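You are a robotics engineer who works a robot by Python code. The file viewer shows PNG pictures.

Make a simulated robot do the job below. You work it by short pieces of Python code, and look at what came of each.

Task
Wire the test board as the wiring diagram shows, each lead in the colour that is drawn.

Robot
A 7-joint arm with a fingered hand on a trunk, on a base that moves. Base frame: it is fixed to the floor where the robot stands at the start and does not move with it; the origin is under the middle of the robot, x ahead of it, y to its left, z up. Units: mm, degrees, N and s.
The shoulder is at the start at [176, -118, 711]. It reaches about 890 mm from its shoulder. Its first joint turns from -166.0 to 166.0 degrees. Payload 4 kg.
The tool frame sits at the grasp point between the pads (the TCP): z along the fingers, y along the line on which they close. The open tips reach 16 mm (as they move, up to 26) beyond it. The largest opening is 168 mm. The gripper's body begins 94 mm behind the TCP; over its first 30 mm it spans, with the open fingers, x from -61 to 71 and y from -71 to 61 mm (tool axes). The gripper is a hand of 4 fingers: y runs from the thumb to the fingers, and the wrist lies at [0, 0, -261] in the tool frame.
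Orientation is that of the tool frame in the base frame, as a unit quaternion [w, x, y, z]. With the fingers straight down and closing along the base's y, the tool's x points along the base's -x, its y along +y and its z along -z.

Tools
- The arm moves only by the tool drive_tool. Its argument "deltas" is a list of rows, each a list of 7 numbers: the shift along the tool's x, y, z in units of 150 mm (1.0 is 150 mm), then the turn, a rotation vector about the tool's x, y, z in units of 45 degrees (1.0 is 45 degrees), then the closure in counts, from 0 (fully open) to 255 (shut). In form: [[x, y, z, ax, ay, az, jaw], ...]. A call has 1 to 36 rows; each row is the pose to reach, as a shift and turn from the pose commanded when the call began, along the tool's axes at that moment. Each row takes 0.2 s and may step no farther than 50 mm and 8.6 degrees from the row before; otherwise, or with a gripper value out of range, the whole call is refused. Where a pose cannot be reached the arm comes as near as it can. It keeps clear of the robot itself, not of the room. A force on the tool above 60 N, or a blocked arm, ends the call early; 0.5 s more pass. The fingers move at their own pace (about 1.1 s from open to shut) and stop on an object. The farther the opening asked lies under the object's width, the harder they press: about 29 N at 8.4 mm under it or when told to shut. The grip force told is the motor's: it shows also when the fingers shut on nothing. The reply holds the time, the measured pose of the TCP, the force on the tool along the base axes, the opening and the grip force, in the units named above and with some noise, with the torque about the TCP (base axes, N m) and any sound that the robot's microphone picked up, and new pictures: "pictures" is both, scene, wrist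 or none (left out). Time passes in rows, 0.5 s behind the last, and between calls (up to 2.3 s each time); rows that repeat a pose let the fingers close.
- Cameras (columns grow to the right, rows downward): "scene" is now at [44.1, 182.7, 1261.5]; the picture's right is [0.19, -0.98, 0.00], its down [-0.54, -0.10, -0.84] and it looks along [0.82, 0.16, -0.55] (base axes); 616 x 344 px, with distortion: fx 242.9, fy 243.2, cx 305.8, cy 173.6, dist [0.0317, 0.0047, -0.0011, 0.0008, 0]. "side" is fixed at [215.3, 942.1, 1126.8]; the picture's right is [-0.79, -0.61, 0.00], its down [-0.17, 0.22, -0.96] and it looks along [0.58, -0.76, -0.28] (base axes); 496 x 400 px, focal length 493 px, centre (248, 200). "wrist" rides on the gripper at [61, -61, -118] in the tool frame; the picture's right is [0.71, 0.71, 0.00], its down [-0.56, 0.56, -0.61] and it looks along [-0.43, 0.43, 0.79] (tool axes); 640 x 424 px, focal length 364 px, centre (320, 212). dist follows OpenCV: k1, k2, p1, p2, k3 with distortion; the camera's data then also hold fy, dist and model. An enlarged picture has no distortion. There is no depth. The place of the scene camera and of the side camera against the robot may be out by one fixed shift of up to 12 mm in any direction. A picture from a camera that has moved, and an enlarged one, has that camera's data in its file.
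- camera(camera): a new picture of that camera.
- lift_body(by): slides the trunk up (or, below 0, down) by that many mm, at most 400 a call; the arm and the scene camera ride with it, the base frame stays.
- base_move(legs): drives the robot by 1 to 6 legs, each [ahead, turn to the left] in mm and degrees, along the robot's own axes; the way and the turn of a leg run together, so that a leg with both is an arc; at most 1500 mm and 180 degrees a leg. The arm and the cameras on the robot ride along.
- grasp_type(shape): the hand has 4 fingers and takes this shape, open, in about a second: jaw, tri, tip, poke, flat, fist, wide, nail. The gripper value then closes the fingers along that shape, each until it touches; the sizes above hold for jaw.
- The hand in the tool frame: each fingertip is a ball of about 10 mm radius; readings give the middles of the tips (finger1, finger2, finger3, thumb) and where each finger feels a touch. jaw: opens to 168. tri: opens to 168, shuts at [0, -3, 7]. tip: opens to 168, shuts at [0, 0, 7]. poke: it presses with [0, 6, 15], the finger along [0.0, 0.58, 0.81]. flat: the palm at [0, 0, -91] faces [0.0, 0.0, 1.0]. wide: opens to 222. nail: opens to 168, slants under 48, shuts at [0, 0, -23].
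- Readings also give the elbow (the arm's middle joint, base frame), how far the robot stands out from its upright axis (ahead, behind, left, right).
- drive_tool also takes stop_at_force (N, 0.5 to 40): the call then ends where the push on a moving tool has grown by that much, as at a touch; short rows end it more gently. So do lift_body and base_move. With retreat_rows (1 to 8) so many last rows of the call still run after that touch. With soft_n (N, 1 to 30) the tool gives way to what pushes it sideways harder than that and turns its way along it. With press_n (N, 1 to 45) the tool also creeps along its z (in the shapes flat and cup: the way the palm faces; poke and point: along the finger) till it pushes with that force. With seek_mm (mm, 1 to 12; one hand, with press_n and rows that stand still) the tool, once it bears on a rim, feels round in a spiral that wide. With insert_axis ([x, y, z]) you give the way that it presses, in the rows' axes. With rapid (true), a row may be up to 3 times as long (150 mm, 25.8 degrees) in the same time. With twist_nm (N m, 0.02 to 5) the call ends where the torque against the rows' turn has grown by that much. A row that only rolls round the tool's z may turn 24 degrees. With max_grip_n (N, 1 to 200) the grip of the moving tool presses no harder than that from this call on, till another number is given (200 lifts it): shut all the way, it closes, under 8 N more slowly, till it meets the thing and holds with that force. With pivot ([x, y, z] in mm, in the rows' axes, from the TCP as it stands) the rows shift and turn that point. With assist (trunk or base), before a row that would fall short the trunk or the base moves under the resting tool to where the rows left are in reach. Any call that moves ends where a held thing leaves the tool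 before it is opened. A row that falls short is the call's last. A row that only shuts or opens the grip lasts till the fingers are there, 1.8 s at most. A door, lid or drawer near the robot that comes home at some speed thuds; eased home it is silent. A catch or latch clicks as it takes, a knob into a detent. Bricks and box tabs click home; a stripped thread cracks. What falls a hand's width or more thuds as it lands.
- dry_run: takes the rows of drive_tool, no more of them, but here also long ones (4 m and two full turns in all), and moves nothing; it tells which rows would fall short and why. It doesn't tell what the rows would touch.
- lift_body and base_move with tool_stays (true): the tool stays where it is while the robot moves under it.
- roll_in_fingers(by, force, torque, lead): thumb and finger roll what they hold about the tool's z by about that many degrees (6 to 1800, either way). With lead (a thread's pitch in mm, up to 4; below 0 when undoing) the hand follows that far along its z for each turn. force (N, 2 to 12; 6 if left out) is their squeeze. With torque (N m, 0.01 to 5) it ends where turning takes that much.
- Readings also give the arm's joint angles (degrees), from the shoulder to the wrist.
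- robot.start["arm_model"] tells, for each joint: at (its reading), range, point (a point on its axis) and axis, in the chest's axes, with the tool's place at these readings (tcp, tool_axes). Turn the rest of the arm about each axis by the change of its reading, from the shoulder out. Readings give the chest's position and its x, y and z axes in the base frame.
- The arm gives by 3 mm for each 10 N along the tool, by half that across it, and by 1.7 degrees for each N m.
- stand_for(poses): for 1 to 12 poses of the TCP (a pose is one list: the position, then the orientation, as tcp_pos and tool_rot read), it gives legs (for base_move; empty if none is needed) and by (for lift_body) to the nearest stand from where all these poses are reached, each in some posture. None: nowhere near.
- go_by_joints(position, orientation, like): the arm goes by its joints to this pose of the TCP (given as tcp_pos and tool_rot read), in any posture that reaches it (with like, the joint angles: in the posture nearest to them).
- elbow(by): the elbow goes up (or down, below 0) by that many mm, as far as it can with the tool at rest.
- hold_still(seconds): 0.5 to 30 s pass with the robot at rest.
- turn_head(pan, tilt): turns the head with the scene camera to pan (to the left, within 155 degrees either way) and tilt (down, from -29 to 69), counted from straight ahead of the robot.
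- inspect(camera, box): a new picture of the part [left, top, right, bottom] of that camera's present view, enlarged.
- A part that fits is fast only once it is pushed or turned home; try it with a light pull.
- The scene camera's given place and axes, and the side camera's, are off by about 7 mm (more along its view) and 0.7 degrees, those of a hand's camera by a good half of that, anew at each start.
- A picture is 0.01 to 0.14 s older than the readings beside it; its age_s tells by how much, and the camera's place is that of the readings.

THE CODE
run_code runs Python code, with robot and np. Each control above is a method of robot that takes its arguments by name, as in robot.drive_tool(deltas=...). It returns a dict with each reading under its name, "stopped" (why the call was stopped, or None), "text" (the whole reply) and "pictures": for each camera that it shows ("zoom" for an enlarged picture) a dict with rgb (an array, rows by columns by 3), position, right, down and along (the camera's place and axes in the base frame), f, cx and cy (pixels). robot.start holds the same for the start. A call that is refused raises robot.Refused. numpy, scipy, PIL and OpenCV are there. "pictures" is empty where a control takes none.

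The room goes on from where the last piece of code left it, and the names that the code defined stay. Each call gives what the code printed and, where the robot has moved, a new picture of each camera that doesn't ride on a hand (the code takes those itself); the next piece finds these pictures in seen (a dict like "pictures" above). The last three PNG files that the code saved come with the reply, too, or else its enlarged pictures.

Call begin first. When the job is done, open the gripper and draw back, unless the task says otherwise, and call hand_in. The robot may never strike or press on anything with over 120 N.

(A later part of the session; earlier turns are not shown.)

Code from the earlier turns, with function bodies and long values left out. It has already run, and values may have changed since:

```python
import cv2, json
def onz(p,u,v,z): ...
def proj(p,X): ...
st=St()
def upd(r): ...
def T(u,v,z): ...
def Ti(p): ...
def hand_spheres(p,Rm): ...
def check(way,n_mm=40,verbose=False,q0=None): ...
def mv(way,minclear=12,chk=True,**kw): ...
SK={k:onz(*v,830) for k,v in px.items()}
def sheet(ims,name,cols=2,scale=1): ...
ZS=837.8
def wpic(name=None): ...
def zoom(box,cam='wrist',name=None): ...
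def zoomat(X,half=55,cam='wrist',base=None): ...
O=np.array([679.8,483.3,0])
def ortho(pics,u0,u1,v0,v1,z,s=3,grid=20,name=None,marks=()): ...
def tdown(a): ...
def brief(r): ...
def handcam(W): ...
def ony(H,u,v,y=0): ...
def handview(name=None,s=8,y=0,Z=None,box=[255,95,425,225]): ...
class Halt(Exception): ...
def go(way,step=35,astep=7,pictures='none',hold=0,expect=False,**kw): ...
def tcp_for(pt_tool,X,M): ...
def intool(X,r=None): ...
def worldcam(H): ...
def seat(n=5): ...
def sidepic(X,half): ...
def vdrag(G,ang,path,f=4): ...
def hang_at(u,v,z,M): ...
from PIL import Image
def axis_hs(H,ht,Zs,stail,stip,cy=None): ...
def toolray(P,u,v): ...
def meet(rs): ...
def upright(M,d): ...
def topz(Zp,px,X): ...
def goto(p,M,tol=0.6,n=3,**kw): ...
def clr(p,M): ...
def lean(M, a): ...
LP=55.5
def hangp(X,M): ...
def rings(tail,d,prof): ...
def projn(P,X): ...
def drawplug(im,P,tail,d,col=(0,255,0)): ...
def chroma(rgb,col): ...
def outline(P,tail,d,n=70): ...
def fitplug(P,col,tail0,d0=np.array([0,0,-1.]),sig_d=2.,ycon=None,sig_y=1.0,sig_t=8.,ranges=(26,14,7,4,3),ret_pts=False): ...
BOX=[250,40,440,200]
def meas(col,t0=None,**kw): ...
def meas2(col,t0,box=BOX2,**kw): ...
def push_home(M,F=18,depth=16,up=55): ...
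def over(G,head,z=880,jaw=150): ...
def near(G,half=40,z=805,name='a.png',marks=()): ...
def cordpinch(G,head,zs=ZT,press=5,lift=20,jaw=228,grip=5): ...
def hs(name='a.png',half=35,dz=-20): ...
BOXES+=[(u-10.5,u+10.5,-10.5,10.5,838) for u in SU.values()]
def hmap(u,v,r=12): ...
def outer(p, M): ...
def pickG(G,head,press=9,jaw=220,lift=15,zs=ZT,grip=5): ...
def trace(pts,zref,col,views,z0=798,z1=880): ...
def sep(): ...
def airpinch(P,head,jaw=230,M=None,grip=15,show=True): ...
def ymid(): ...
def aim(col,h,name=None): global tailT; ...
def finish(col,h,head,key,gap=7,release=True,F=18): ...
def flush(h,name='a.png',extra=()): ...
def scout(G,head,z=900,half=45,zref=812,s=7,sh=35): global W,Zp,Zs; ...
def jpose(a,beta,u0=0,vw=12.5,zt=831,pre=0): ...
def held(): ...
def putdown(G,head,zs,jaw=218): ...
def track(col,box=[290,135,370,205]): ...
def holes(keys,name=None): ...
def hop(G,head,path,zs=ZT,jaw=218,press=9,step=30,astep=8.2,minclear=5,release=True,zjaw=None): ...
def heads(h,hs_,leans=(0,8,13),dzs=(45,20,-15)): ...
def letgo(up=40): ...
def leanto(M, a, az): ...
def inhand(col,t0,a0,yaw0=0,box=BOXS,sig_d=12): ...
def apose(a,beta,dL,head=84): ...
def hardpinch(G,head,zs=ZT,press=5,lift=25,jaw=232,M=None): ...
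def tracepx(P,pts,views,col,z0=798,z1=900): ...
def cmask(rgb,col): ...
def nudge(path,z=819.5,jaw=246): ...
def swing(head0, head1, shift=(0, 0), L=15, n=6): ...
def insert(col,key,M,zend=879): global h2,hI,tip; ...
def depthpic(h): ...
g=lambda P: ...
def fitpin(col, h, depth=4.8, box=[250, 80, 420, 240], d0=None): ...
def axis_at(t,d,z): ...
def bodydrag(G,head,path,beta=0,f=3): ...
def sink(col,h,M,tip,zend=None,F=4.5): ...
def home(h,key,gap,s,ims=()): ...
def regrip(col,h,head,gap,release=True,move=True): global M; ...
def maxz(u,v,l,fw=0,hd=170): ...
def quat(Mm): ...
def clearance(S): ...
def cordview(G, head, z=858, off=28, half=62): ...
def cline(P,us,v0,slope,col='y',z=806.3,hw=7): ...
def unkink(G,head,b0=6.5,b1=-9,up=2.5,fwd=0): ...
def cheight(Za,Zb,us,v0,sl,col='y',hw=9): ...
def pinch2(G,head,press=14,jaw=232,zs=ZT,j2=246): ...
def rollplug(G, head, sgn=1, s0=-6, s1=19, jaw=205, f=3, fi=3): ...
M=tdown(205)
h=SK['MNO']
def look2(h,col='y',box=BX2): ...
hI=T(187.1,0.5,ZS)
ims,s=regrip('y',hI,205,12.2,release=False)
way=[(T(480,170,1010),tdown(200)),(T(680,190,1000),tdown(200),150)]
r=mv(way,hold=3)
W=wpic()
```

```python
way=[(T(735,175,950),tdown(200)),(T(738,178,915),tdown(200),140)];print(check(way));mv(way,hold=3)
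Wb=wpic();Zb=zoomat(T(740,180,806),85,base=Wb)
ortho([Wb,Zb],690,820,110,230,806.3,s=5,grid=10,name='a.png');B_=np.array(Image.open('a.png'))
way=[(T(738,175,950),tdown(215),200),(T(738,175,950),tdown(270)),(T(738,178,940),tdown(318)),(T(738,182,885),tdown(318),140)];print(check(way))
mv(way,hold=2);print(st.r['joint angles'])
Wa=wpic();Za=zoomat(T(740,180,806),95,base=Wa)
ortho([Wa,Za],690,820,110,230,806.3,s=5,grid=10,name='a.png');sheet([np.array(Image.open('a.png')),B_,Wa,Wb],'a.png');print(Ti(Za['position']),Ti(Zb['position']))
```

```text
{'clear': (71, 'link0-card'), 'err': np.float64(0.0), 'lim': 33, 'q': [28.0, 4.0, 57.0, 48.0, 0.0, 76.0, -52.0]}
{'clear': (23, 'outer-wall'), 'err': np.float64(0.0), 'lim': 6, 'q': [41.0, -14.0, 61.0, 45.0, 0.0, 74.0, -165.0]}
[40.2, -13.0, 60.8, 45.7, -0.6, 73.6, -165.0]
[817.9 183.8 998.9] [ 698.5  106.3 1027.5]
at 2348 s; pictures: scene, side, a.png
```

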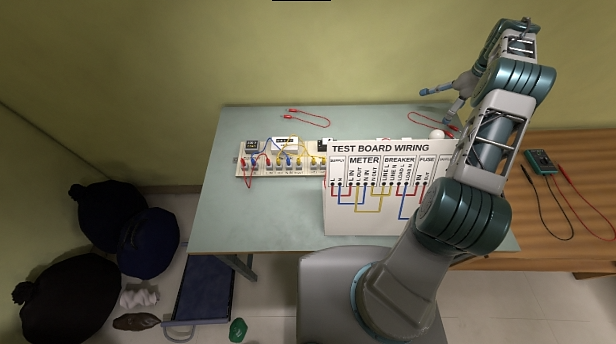

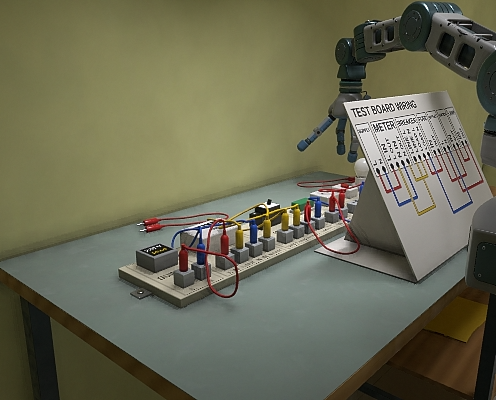

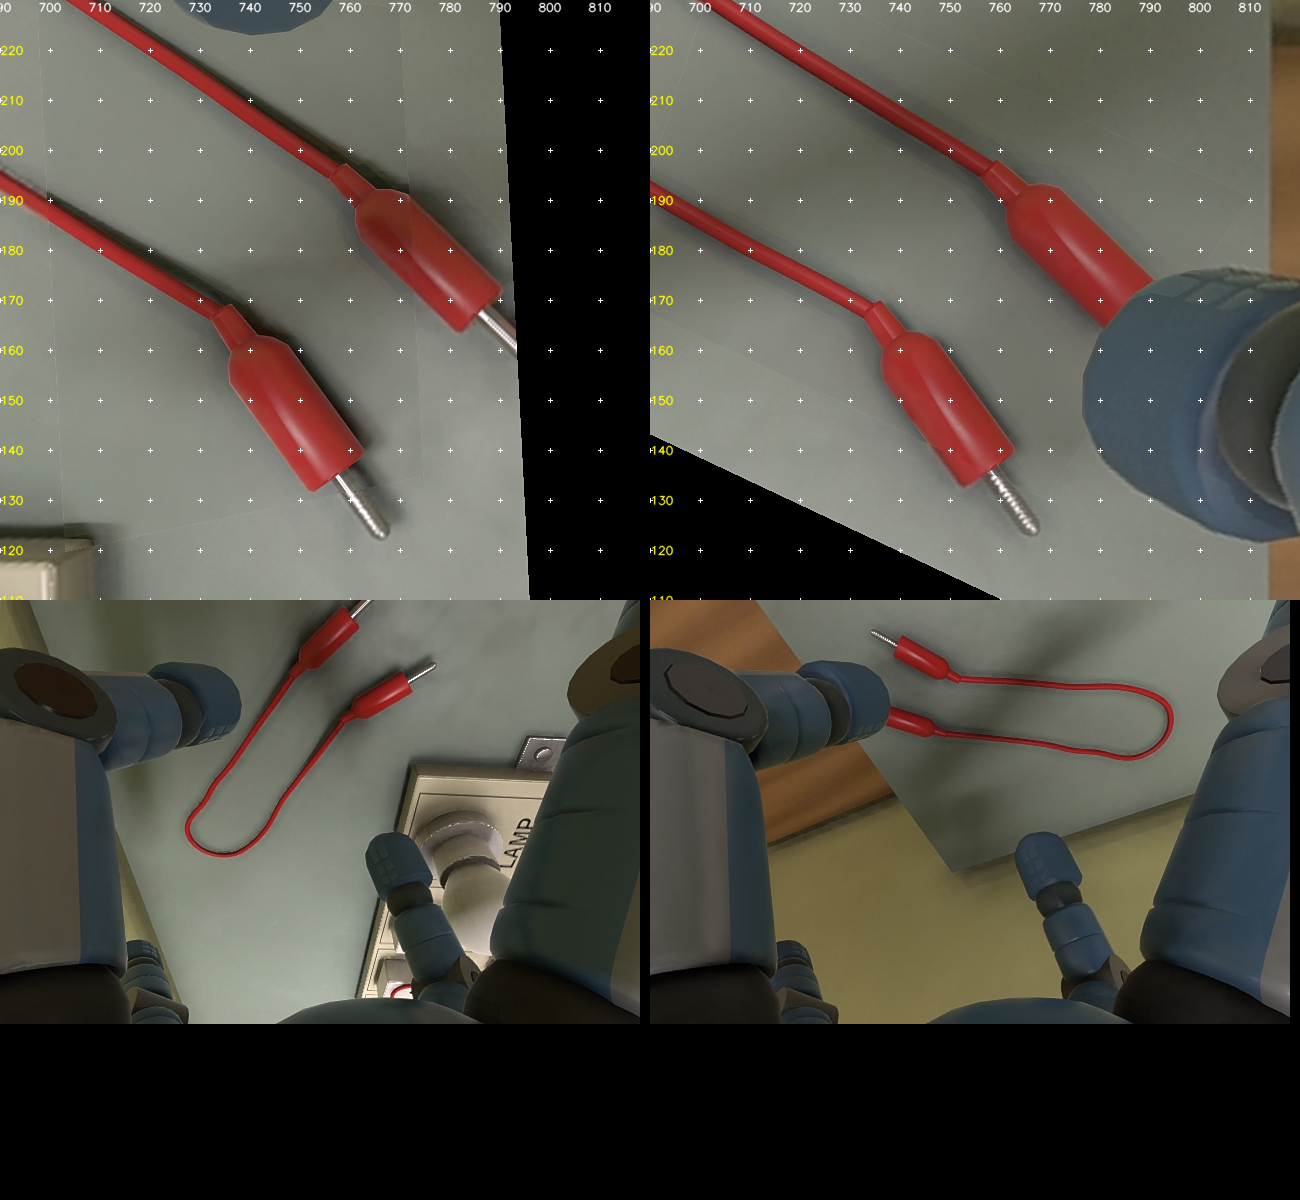

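```python
cheight(Za,Zb,np.array([705,712,718,722,726,730,732]),358.5,-0.57,'r',hw=6)
cheight(Za,Zb,np.array([728,735,741,745,749,753,755]),428,-0.65,'r',hw=6)
for G,hd in (((726,172.5),320),((749,201),320)):
    M_=tdown(hd);print(outer(T(*G,818),M_),clr(T(*G,815),M_),check([(T(*G,818),M_)]))
for k in('WO','LI','LO','OL'):
    tailT=np.array([12,-1,6.]);print(k);heads(SK[k],(145,160,320,330))
```

```text
705 184.6 183.2 h 4.7 v 184.0
712 180.1 179.4 h 5.7 v 179.8
718 176.5 176.3 h 6.5 v 176.4
722 174.1 174.3 h 7.0 v 174.2
726 171.6 172.1 h 7.4 v 171.9
730 169.3 170.0 h 7.7 v 169.6
732 168.1 168.8 h 7.7 v 168.4
728 215.5 214.0 h 4.6 v 215.2
735 210.6 209.7 h 5.5 v 210.4
741 206.3 206.1 h 6.4 v 206.3
745 203.5 203.7 h 6.9 v 203.6
749 200.9 201.3 h 7.3 v 200.9
753 198.2 198.8 h 7.6 v 198.3
755 196.8 197.6 h 7.8 v 197.0
[[20, 11, 2], [20, 11, 2]] (70, 'outer-wall') {'clear': (63, 'outer-wall'), 'err': np.float64(0.0), 'lim': 6, 'q': [43.0, -17.0, 63.0, 55.0, 0.0, 62.0, -166.0]}
[[20, 11, 2], [20, 11, 2]] (41, 'outer-wall') {'clear': (-1, 'elbow-card'), 'err': np.float64(0.0), 'lim': 3, 'q': [34.0, -5.0, 79.0, 25.0, 0.0, 76.0, -169.0]}
WO
145 [(0, (10, 'pinch-card')), (8, (26, 'outer-card')), (13, (30, 'outer-card'))] q7 -7
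160 [(0, (4, 'cam-card')), (8, (21, 'cam-card')), (13, (30, 'pinch-card'))] q7 -21
320 [(0, (24, 'palm-card')), (8, (32, 'outer-card')), (13, (34, 'outer-card'))] q7 -152
330 [(0, (19, 'pinch-card')), (8, (35, 'pinch-card')), (13, (42, 'pinch-card'))] q7 -161
LI
145 [(0, (10, 'pinch-card')), (8, (25, 'pinch-fin')), (13, (31, 'pinch-fin'))] q7 -11
160 [(0, (4, 'cam-card')), (8, (21, 'cam-card')), (13, (30, 'pinch-card'))] q7 -25
320 [(0, (24, 'palm-card')), (8, (33, 'outer-card')), (13, (36, 'outer-card'))] q7 -159
330 [(0, (19, 'pinch-card')), (8, (31, 'pinch-fin')), (13, (36, 'pinch-fin'))] q7 -169
LO
145 [(0, (10, 'pinch-card')), (8, (26, 'pinch-card')), (13, (33, 'pinch-card'))] q7 -14
160 [(0, (4, 'cam-card')), (8, (21, 'cam-card')), (13, (30, 'pinch-card'))] q7 -28
320 [(0, (24, 'palm-card')), (8, (41, 'outer-card')), (13, (47, 'outer-card'))] q7 -164
330 [(0, (19, 'pinch-card')), (8, (35, 'pinch-card')), (13, (42, 'pinch-card'))] q7 -171
OL
145 [(0, (9, 'outer-fin')), (8, (10, 'outer-fin')), (13, (11, 'outer-fin'))] q7 5
160 [(0, (4, 'cam-card')), (8, (21, 'cam-card')), (13, (28, 'outer-fin'))] q7 -9
320 [(0, (24, 'palm-card')), (8, (32, 'outer-card')), (13, (34, 'outer-card'))] q7 -133
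330 [(0, (19, 'pinch-card')), (8, (33, 'outer-fin')), (13, (35, 'outer-fin'))] q7 -142
at 2348 s; pictures: none, as the robot has not moved
```

```python
Z0=hardpinch((726.2,171.8),320,press=8,lift=9)
print(st.r['joint angles']);Z1=zoom([235,75,465,255])
sheet([g(Z0),g(Z1)],'a.png')
```

```text
outer [[20, 11, 2], [20, 11, 2]]
t 2354.5 tcp [726.8 173.  817.6] F [-0.8, -0.1, 1.6] gap 15.9 grip 0.0 tips [-0.9, 17.4, 6.9] [0.4, -16.5, 6.4] touch [None, None, None, [-1.7, -16.9, 17.8]] 
t 2356.8 tcp [726.8 172.2 814.3] F [-0.24, 0.26, 4.09] gap 8.5 grip 13.1 tips [0.2, 6.2, 3.4] [-0.2, -8.5, 4.1] touch None 
t 2358.2 tcp [727.  172.5 813.4] F [-0.71, -0.81, 7.82] gap 9.2 grip 29.0 tips [0.2, 6.2, 3.4] [0.6, -6.4, 3.0] touch [None, None, [-98.7, 0.0, 13.2], None] 
t 2359.0 tcp [727.9 171.4 817.3] F [-0.3, -0.3, -0.3] gap 9.1 grip 29.2 tips [0.2, 6.2, 3.4] [0.6, -6.4, 3.0] touch None 
sep 12.6
[42.3, -16.5, 62.8, 55.8, 0.6, 61.2, -166.5]
at 2359 s; pictures: scene, side, a.png
```

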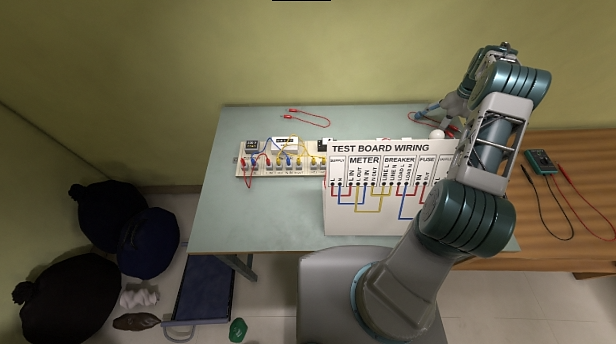

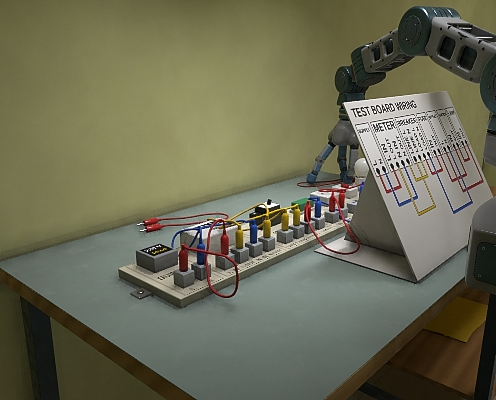

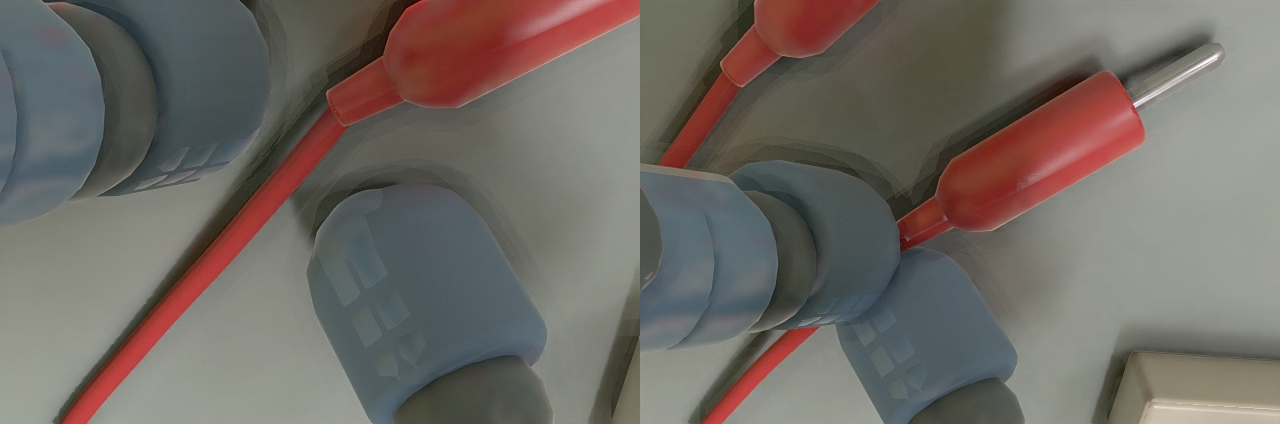

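```python
r=go([(st.p+[0,0,4],None)],step=2,hold=1)
M=swing(320,283,L=12,n=7);Z1=zoom([235,75,465,255])
r=go([(st.p+[0,0,25],None)],step=5,hold=1);brief(r);Z2=zoom([235,75,465,255])
r=go([(st.p+[0,0,35],None)],step=5,hold=3);brief(r);H,im=handview()
sheet([g(Z1),g(Z2),im,wpic()],'a.png')
```

```text
t 2361.7 tcp [733.2 177.6 824.1] F [-0.3, 0.1, -1.0] gap 9.1 grip 28.9 tips [0.2, 6.2, 3.4] [0.6, -6.4, 3.0] touch None 
t 2363.0 tcp [732.1 177.7 848.4] F [0.2, 0.4, -0.1] gap 9.1 grip 29.0 tips [0.2, 6.2, 3.4] [0.6, -6.4, 3.0] touch None 
t 2365.3 tcp [733.5 176.4 882.8] F [-0.33, 0.1, -0.14] gap 9.1 grip 28.8 tips [0.2, 6.2, 3.4] [0.6, -6.4, 3.0] touch None
at 2365 s; pictures: scene, side, a.png
```

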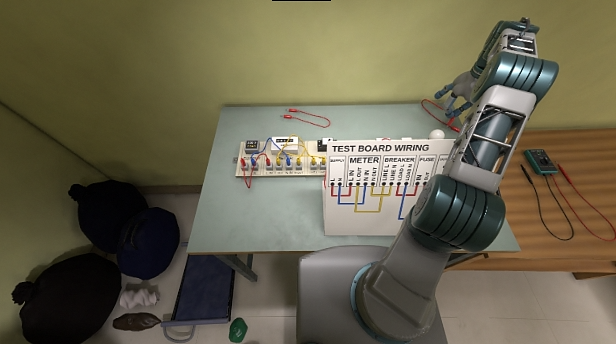

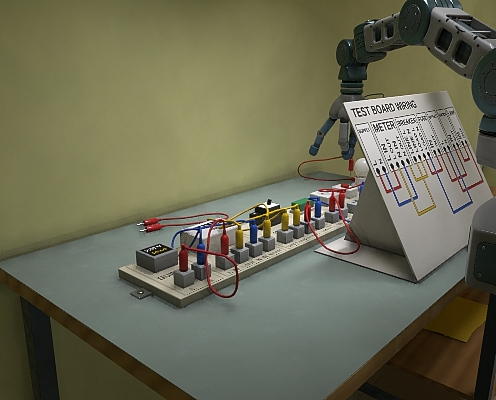

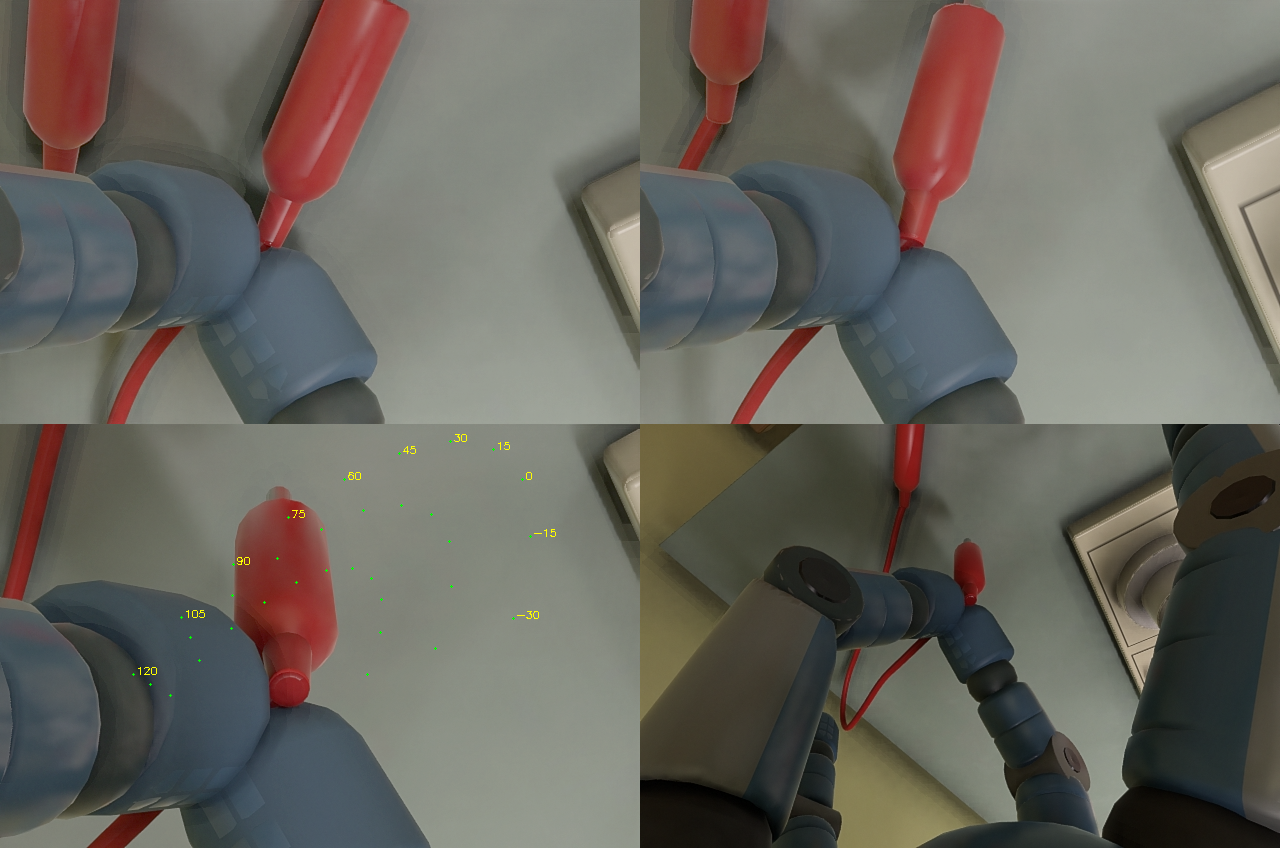

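```python
tailT=ony(H,289,262,ymid()+0.3);print(tailT)
print(BOXES)
```

```text
[10.1  0.2  7.6]
[(-30.5, 708, -30.5, 118, 812), (-7, 41, 60, 107, 843), (87, 182, 55, 113, 847), (252, 322, 68, 102, 872), (381, 433, 73, 97, 840), (466, 514, 61, 109, 843), (557, 590, 60, 110, 850), (636, 688, 59, 111, 905), (-53, -30, 30, 56, 807), (262, 705, -240, -45, 802.5), (-10.5, 10.5, -10.5, 10.5, 838), (23.700000000000003, 44.7, -10.5, 10.5, 838), (74.0, 95.0, -10.5, 10.5, 838), (108.3, 129.3, -10.5, 10.5, 838), (142.5, 163.5, -10.5, 10.5, 838), (176.7, 197.7, -10.5, 10.5, 838), (227.1, 248.1, -10.5, 10.5, 838), (261.3, 282.3, -10.5, 10.5, 838), (295.5, 316.5, -10.5, 10.5, 838), (329.7, 350.7, -10.5, 10.5, 838), (380.1, 401.1, -10.5, 10.5, 838), (414.3, 435.3, -10.5, 10.5, 838), (464.7, 485.7, -10.5, 10.5, 838), (498.9, 519.9, -10.5, 10.5, 838), (549.3, 570.3, -10.5, 10.5, 838), (583.5, 604.5, -10.5, 10.5, 838), (633.9, 654.9, -10.5, 10.5, 838), (668.1, 689.1, -10.5, 10.5, 838)]
at 2365 s; pictures: none, as the robot has not moved
```

```python
Zs=sidepic(T(662,85,865),28);s_=g(Zs).copy()
for z in range(820,921,10):
    c=proj(Zs,T(662,85,z));cv2.circle(s_,(int(c[0]),int(c[1])),2,(0,255,0),-1);cv2.putText(s_,str(z),(int(c[0])+5,int(c[1])),0,0.4,(255,0,0),1)
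print(Zs['f']/((T(662,85,865)-Zs['position'])@Zs['along']))
sheet([s_],'a.png',cols=1)
```

```text
3.5508697393042983
at 2365 s; pictures: a.png
```

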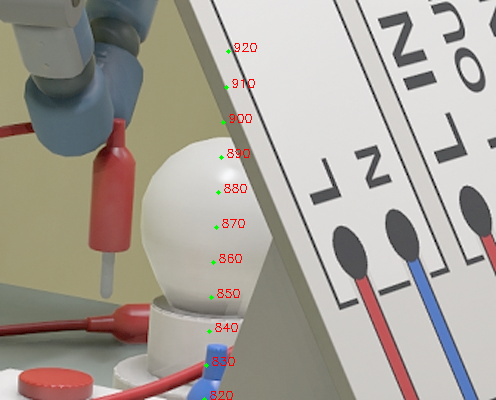

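```python
def fing_spheres(p,Rm,ky=60):
    S=hand_spheres(p,Rm)
    def seg(a,b,r,n,name):
        for t in np.linspace(0,1,n): S.append((p+Rm@(np.array(a)*(1-t)+np.array(b)*t),r,name))
    for s in(-1,1):
        seg([0,s*ky,-36],[0,s*22,7],12,7,'pinchlow');seg([0,s*ky,-36],[0,s*ky,-36],14,1,'knuckle')
        seg([s*84,0,-52],[s*99,0,5],12,6,'outersq');seg([s*92,0,-60],[s*112,0,-3],12,6,'outerhalf')
    return S
def lampclr(p,Rm):
    c=T(662,85,871);return min((int(round(np.linalg.norm(X-c)-25.5-r_)),n) for X,r_,n in fing_spheres(p,Rm))
for k in('WO','LI','LO'):
    print(k)
    for hd in (135,145,155,205,215,225,300,310,320,330,340):
        M_=tdown(hd);ps=[tcp_for([0,0.5,6],np.r_[SK[k][:2],z],M_) for z in (869,856)]
        print('  ',hd,min(lampclr(p,M_) for p in ps),min(clr(p,M_) for p in ps),outer(ps[1],M_))
```

```text
WO
   135 (17, 'knuckle') (26, 'palm-card') [[21, 12, 9], [62, 52, 44]]
   145 (17, 'knuckle') (26, 'palm-card') [[21, 12, 4], [62, 52, 44]]
   155 (20, 'knuckle') (26, 'palm-card') [[25, 43, 34], [62, 52, 42]]
   205 (11, 'outersq') (-17, 'cam-card') [[62, 52, 42], [52, 43, 34]]
   215 (-6, 'outerhalf') (-21, 'cam-card') [[62, 52, 44], [-38, -50, -59]]
   225 (-24, 'outerhalf') (-21, 'cam-card') [[62, 52, 44], [-41, -50, -59]]
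   300 (24, 'knuckle') (16, 'outer-fin') [[62, 52, 44], [52, 43, 5]]
   310 (18, 'knuckle') (27, 'palm-card') [[62, 52, 44], [21, 15, 34]]
   320 (16, 'knuckle') (27, 'palm-card') [[62, 52, 44], [21, 12, 4]]
   330 (17, 'knuckle') (27, 'palm-card') [[62, 52, 44], [21, 13, 12]]
   340 (22, 'knuckle') (26, 'pinch-fin') [[62, 46, 34], [52, 43, 34]]
LI
   135 (17, 'knuckle') (23, 'pinch-fin') [[14, 5, -4], [64, 55, 46]]
   145 (9, 'knuckle') (16, 'pinch-fin') [[52, 6, -3], [64, 55, 46]]
   155 (2, 'knuckle') (13, 'pinch-fin') [[52, 43, 34], [64, 55, 46]]
   205 (20, 'knuckle') (-20, 'cam-fin') [[62, 52, 42], [64, 55, 46]]
   215 (28, 'pinchlow') (-21, 'cam-card') [[62, 52, 44], [64, 55, 46]]
   225 (16, 'outersq') (-21, 'cam-card') [[62, 52, 44], [64, 55, 36]]
   300 (27, 'outersq') (27, 'palm-card') [[62, 52, 44], [14, 5, -2]]
   310 (21, 'knuckle') (27, 'palm-card') [[64, 55, 44], [14, 5, -4]]
   320 (12, 'knuckle') (20, 'pinch-fin') [[64, 55, 46], [16, 5, -4]]
   330 (5, 'knuckle') (15, 'pinch-fin') [[64, 55, 46], [52, 11, 2]]
   340 (0, 'knuckle') (15, 'pinch-fin') [[64, 55, 46], [52, 43, 34]]
LO
   135 (16, 'outersq') (26, 'palm-card') [[14, 8, 34], [64, 55, 46]]
   145 (27, 'pinchlow') (26, 'palm-card') [[14, 5, 0], [64, 55, 46]]
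   155 (19, 'knuckle') (26, 'palm-card') [[17, 43, 34], [64, 55, 46]]
   205 (3, 'knuckle') (-17, 'cam-card') [[62, 52, 42], [64, 55, 46]]
   215 (9, 'knuckle') (-21, 'cam-card') [[62, 52, 44], [64, 55, 46]]
   225 (17, 'knuckle') (-21, 'cam-card') [[62, 52, 44], [64, 55, 46]]
   300 (-6, 'outersq') (27, 'palm-card') [[64, 55, 46], [52, 43, -57]]
   310 (8, 'outersq') (27, 'palm-card') [[64, 55, 46], [18, 43, 34]]
   320 (23, 'outersq') (27, 'palm-card') [[64, 55, 46], [14, 5, 34]]
   330 (23, 'pinchlow') (27, 'palm-card') [[64, 55, 46], [14, 5, 4]]
   340 (14, 'knuckle') (27, 'palm-card') [[64, 55, 46], [52, 43, 34]]
at 2365 s; pictures: none, as the robot has not moved
```

```python
M=lean(tdown(326),6);h=SK['WO']
way=[(T(715,178,950),tdown(290)),(T(625,160,975),tdown(310)),(T(588,70,975),M),(hangp(h+[0,0,60],M),M)]
print(check(way),clr(hangp(h-[0,0,15],M),M))
r=mv(way,step=16,astep=5,hold=4);brief(r);print(r['joint angles'])
sheet([wpic(),g(zoom(BOX)),sidepic(T(660,150,860),60)],'a.png')
```

```text
{'clear': (26, 'outer-wall'), 'err': np.float64(0.0), 'lim': 11, 'q': [49.0, -38.0, 12.0, 111.0, 3.0, 63.0, -160.0]} (43, 'palm-card')
t 2370.8 tcp [584.7   7.6 960.3] F [-0.09, 0.39, 0.0] gap 8.8 grip 28.8 tips [-0.2, 3.6, 2.1] [0.3, -5.6, 1.3] touch None 
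[47.4, -35.5, 11.4, 112.1, 2.6, 62.2, -160.1]
at 2371 s; pictures: scene, side, a.png
```

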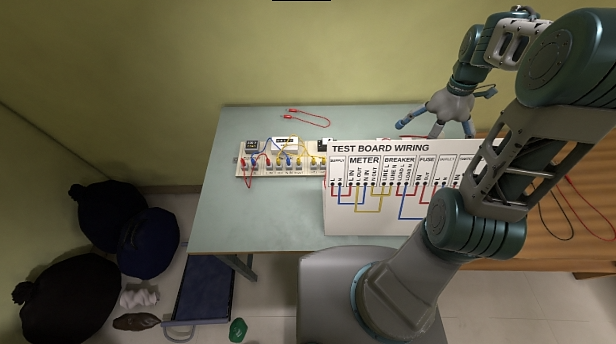

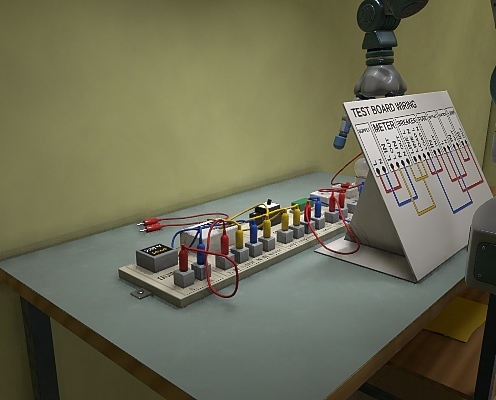

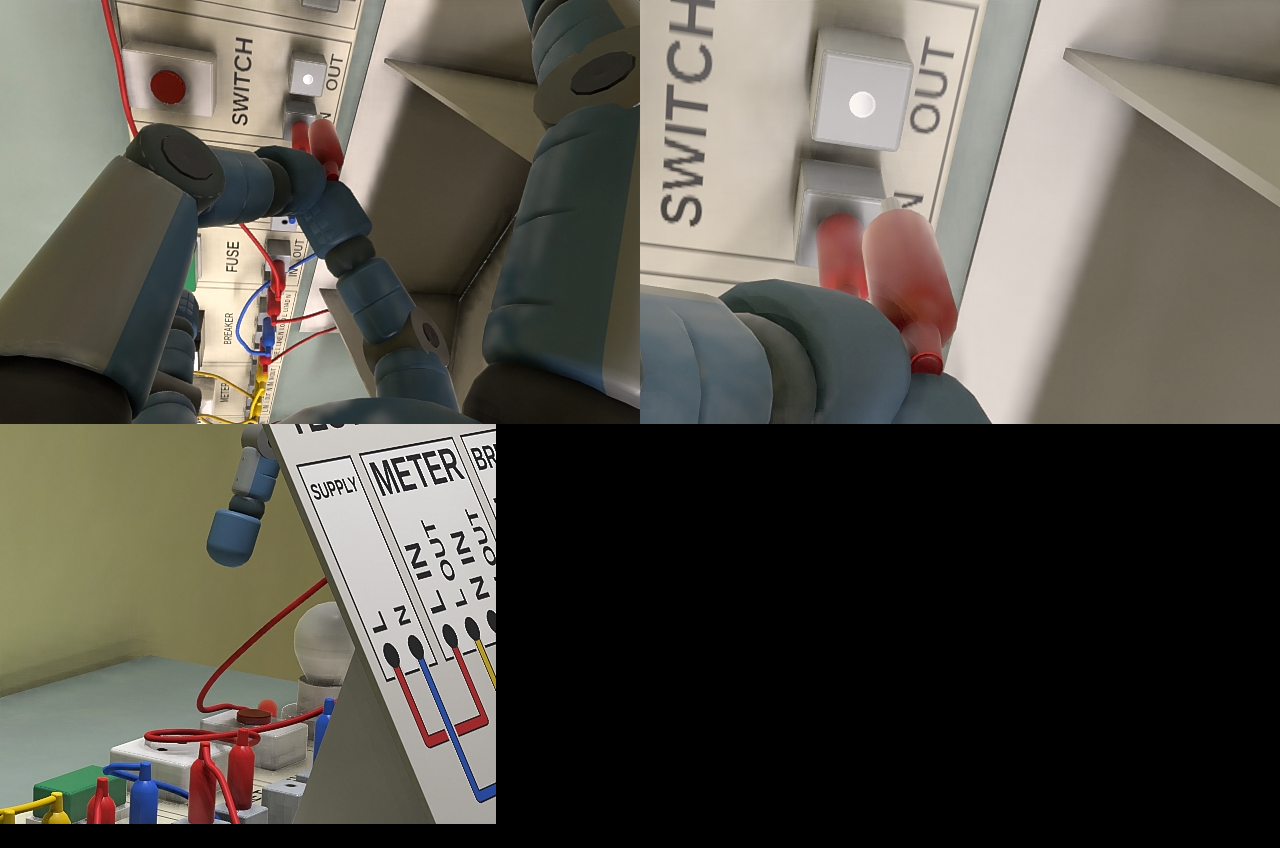

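```python
mv([(hangp(h+[0,0,18],M),M)],step=8,hold=4);brief(st.r)
tip,h2,o=aim('r',h);Z=zoom(BOX);Hw=worldcam(handcam(Z));sheet([o,Z],'a.png')
```

```text
t 2372.9 tcp [587.3   4.7 917.4] F [-0.05, -0.25, -0.21] gap 8.8 grip 28.8 tips [-0.2, 3.6, 2.1] [0.3, -5.6, 1.3] touch None 
tail [11.3  0.1  4.5] dir [-0.014, 0.004] tip [595.9  -1.9 858.1] 58 0.08 hole None
at 2373 s; pictures: scene, side, a.png
```

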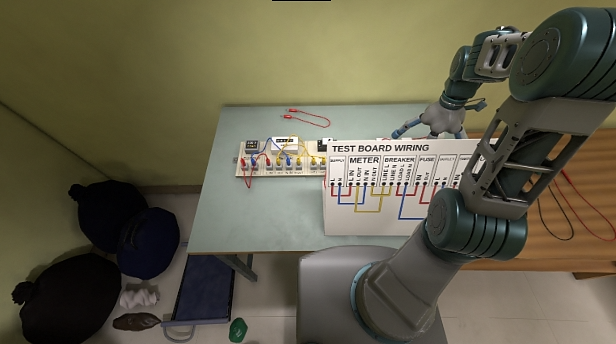

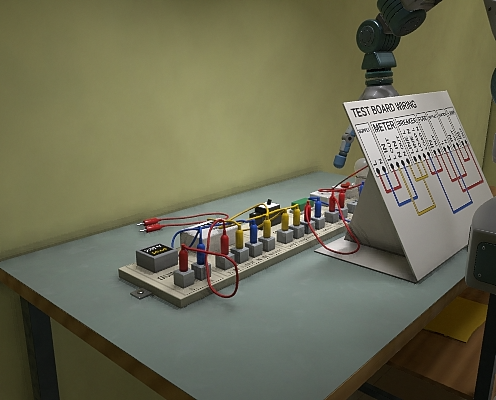

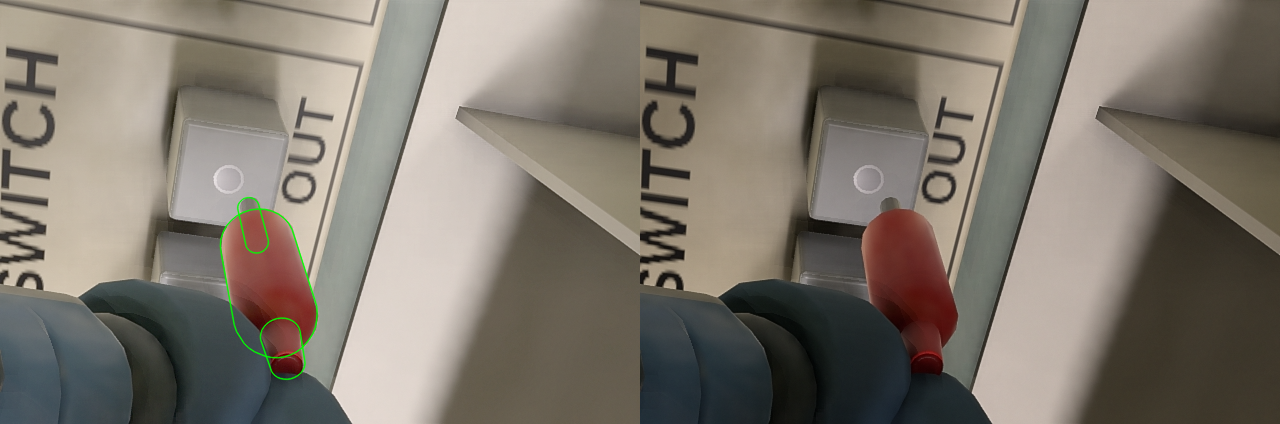

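```python
hI=onz(Hw,228,179,ZS);print(Ti(hI))
assert np.linalg.norm((hI-h)[:2])<4
ims=sink('r',hI,M,tip);sheet(ims+[wpic()],'a.png')
```

```text
[592.4  -0.3 837.8]
tail [10.9  0.2  5.2] dir [-0.011, -0.003] tip [594.2   0.6 841.2] 57 0.07 hole None
t 2381.7 tcp [584.4   5.7 895.8] F [-0.5, 0.8, 7.2] gap 9.1 grip 29.3 tips [-0.2, 3.6, 2.1] [0.3, -5.6, 1.3] touch None 
t 2383.0 tcp [584.4   6.2 896. ] F [0.1, 0.7, 3.4] gap 9.2 grip 29.1 tips [0.0, 4.2, 1.2] [0.3, -5.6, 1.3] touch None 
stopped in row 4: the force on the tool changed by as much as was asked; the commanded pose now lies on the row's line, as far along as the tool got
at 2383 s; pictures: scene, side, a.png
```

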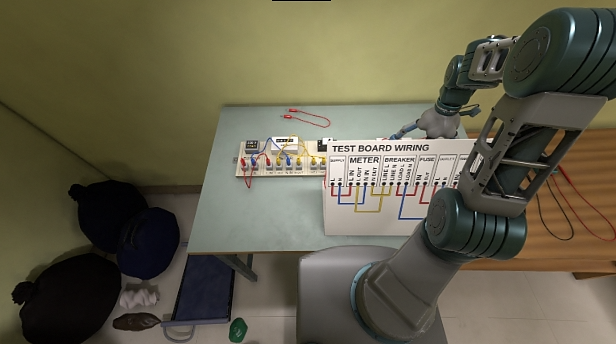

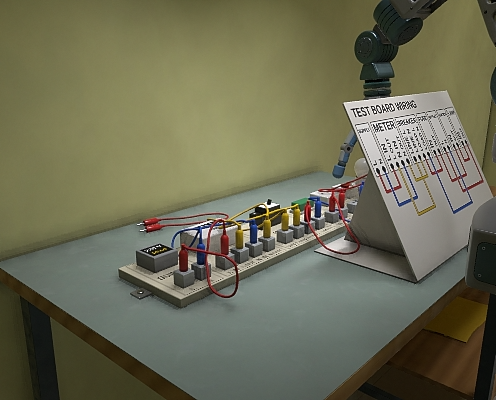

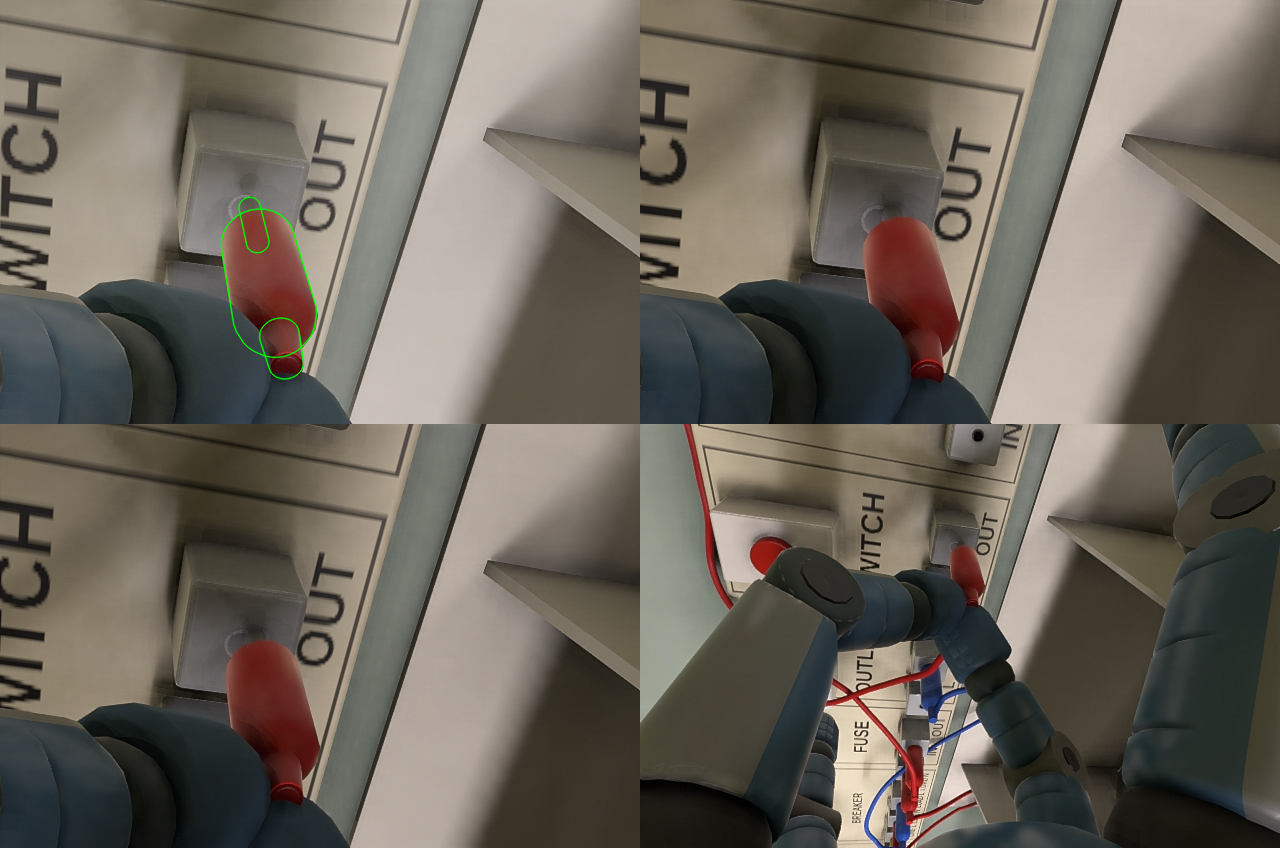

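```python
r=go([(np.r_[st.p[:2],902],M)],step=1.5,hold=4);brief(r)
Z=zoom([285,85,365,165]);Hw=worldcam(handcam(Z));t,d,inf=fitplug(Hw,'r',st.p+st.R@tailT,ycon=ymid()+0.3,sig_y=1.5);print(intool(t),Ti(t+d*LP),inf['n'],inf['med'])
sheet([drawplug(g(Z),Hw,t,d),Z],'a.png')
```

```text
t 2384.6 tcp [585.2   6.3 901.8] F [-0.15, 0.07, 0.1] gap 9.1 grip 29.1 tips [0.2, 4.0, 2.1] [0.3, -5.6, 1.3] touch None 
[11.1 -0.3  3.6] [593.8  -0.2 843.4] 50 0.06
at 2385 s; pictures: scene, side, a.png
```

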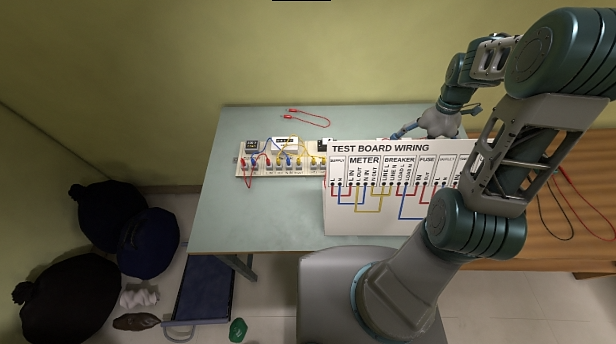

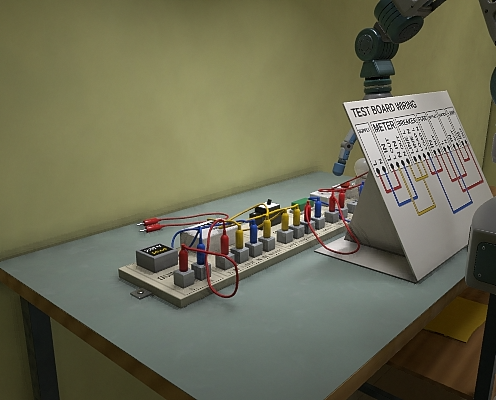

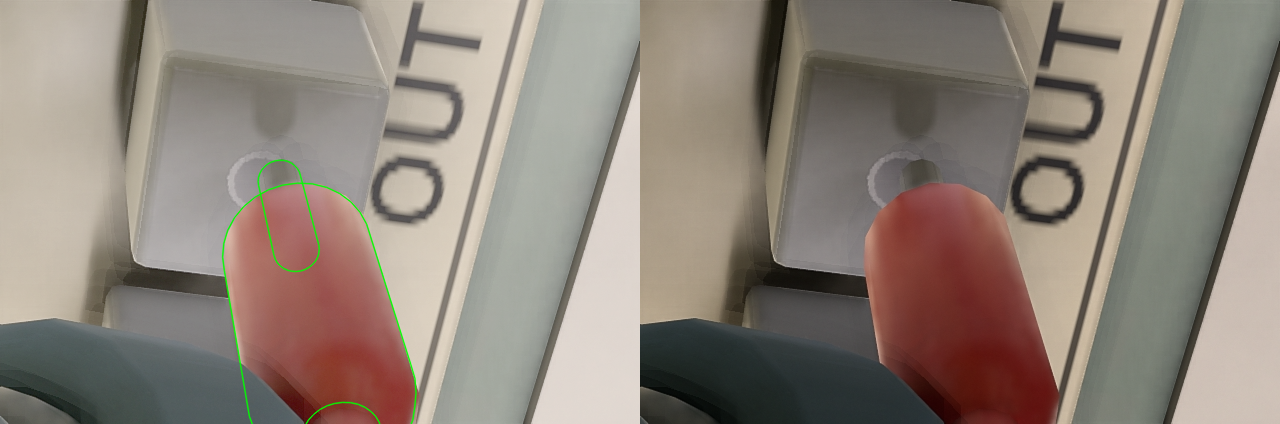

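```python
hh=onz(Hw,259,182,ZS);tip=t+d*LP;e=hh-tip;e[2]=0;print(Ti(hh),Ti(O+e))
pc=st.p+e-[0,0,3];goto(pc,M,tol=0.5,n=3);upd(robot.hold_still(seconds=0.8));brief(st.r)
Z=zoom([285,85,365,165]);Hw=worldcam(handcam(Z));t,d,inf=fitplug(Hw,'r',st.p+st.R@tailT,ycon=ymid()+0.3,sig_y=1.5);print(intool(t),Ti(t+d*LP),inf['n'],inf['med'])
sheet([drawplug(g(Z),Hw,t,d),Z],'a.png')
```

```text
[590.6   0.5 837.8] [-3.2  0.8  0. ]
t 2388.1 tcp [582.1   7.6 898.9] F [-0.07, -0.16, -0.1] gap 9.0 grip 29.0 tips [0.2, 4.0, 2.1] [0.3, -5.6, 1.3] touch None 
[11.3 -0.4  4.2] [591.4   1.  839.9] 52 0.07
at 2388 s; pictures: scene, side, a.png
```

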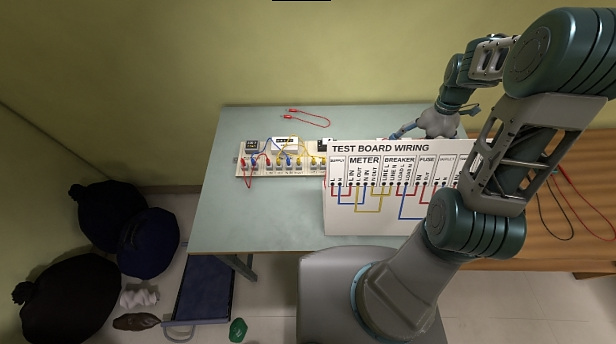

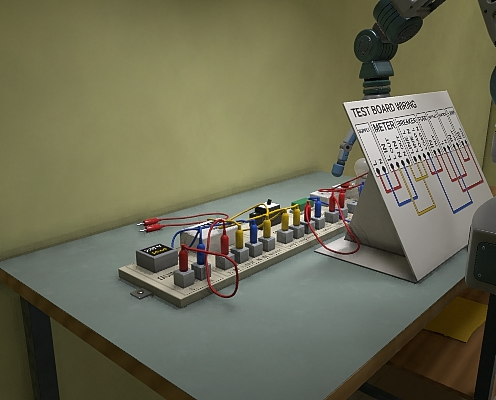

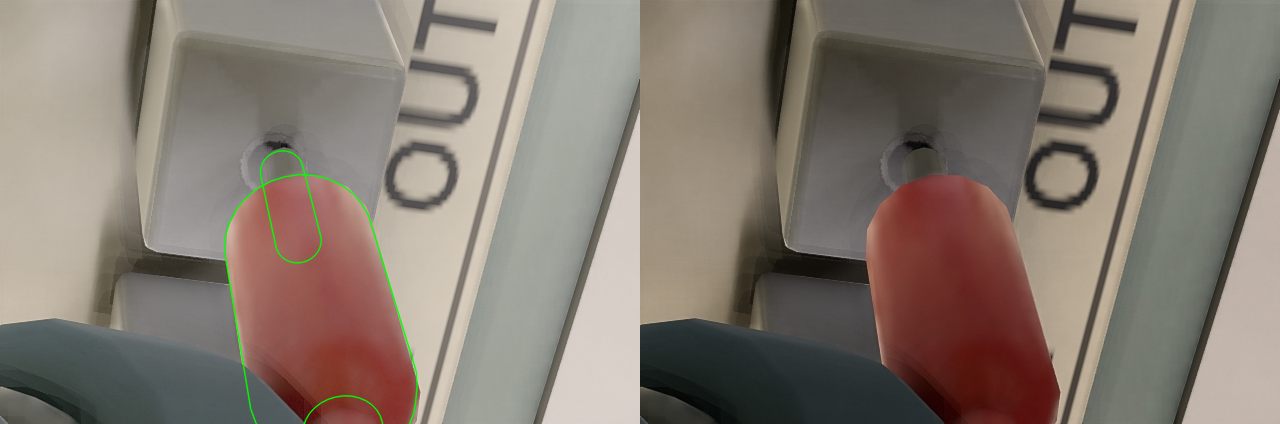

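```python
hh=onz(Hw,272,164,ZS);tip=t+d*LP;e=hh-tip;e[2]=0;print(Ti(hh),Ti(O+e));hI=hh
pc=pc+e*0.8
r=go([(pc,M),(pc-[0,0,7],M)],step=0.8,hold=1,stop_at_force=2.5,expect=True);brief(r);print(r['stopped'])
Z1=zoom([285,85,365,165]);sheet([g(Z1),g(zoom(BOX))],'a.png')
```

```text
[590.7   1.5 837.8] [-0.7  0.5  0. ]
t 2390.5 tcp [582.9   7.  892.4] F [-0.2, 0.2, 1.5] gap 9.0 grip 29.2 tips [0.2, 4.0, 2.1] [0.3, -5.6, 1.3] touch None 
None
at 2391 s; pictures: scene, side, a.png
```

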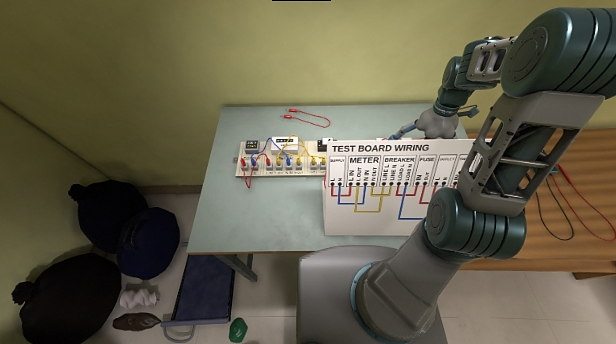

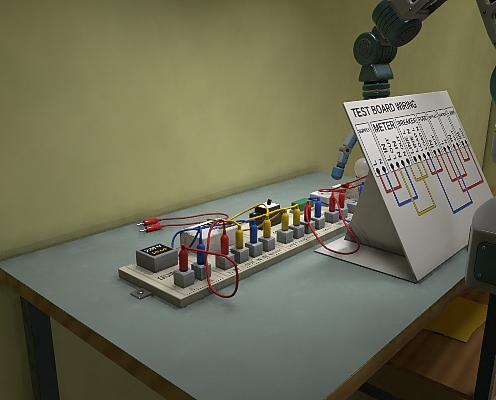

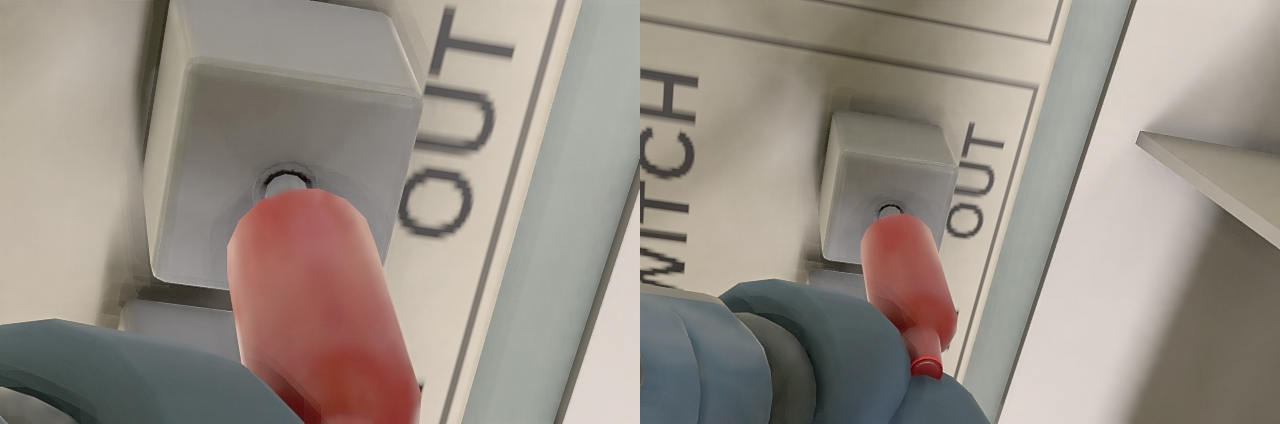

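```python
z0=st.p[2]
try: r=go([(pc-[0,0,21],M)],step=1.0,hold=2,stop_at_force=5,expect=True);brief(r);print(r['stopped'])
except Halt as ex: print('HALT',ex)
t,d,o=fitpin('r',hI,depth=6,box=BOX);print('depth',ZS-(t+d*LP)[2])
sheet([o,g(zoom([285,85,365,165]))],'a.png')
```

```text
t 2393.1 tcp [581.3   8.1 886.1] F [0.1, -0.2, 0.9] gap 9.0 grip 29.1 tips [0.2, 4.0, 2.1] [0.3, -5.6, 1.3] touch None 
stopped in row 10: the force on the tool changed by as much as was asked; the commanded pose now lies on the row's line, as far along as the tool got
tail [593.4   3.  887.2] lean [1.9 1.6] at block [591.7   1.6 837.8] 55 0.12
depth 6.000372742458808
at 2393 s; pictures: scene, side, a.png
```

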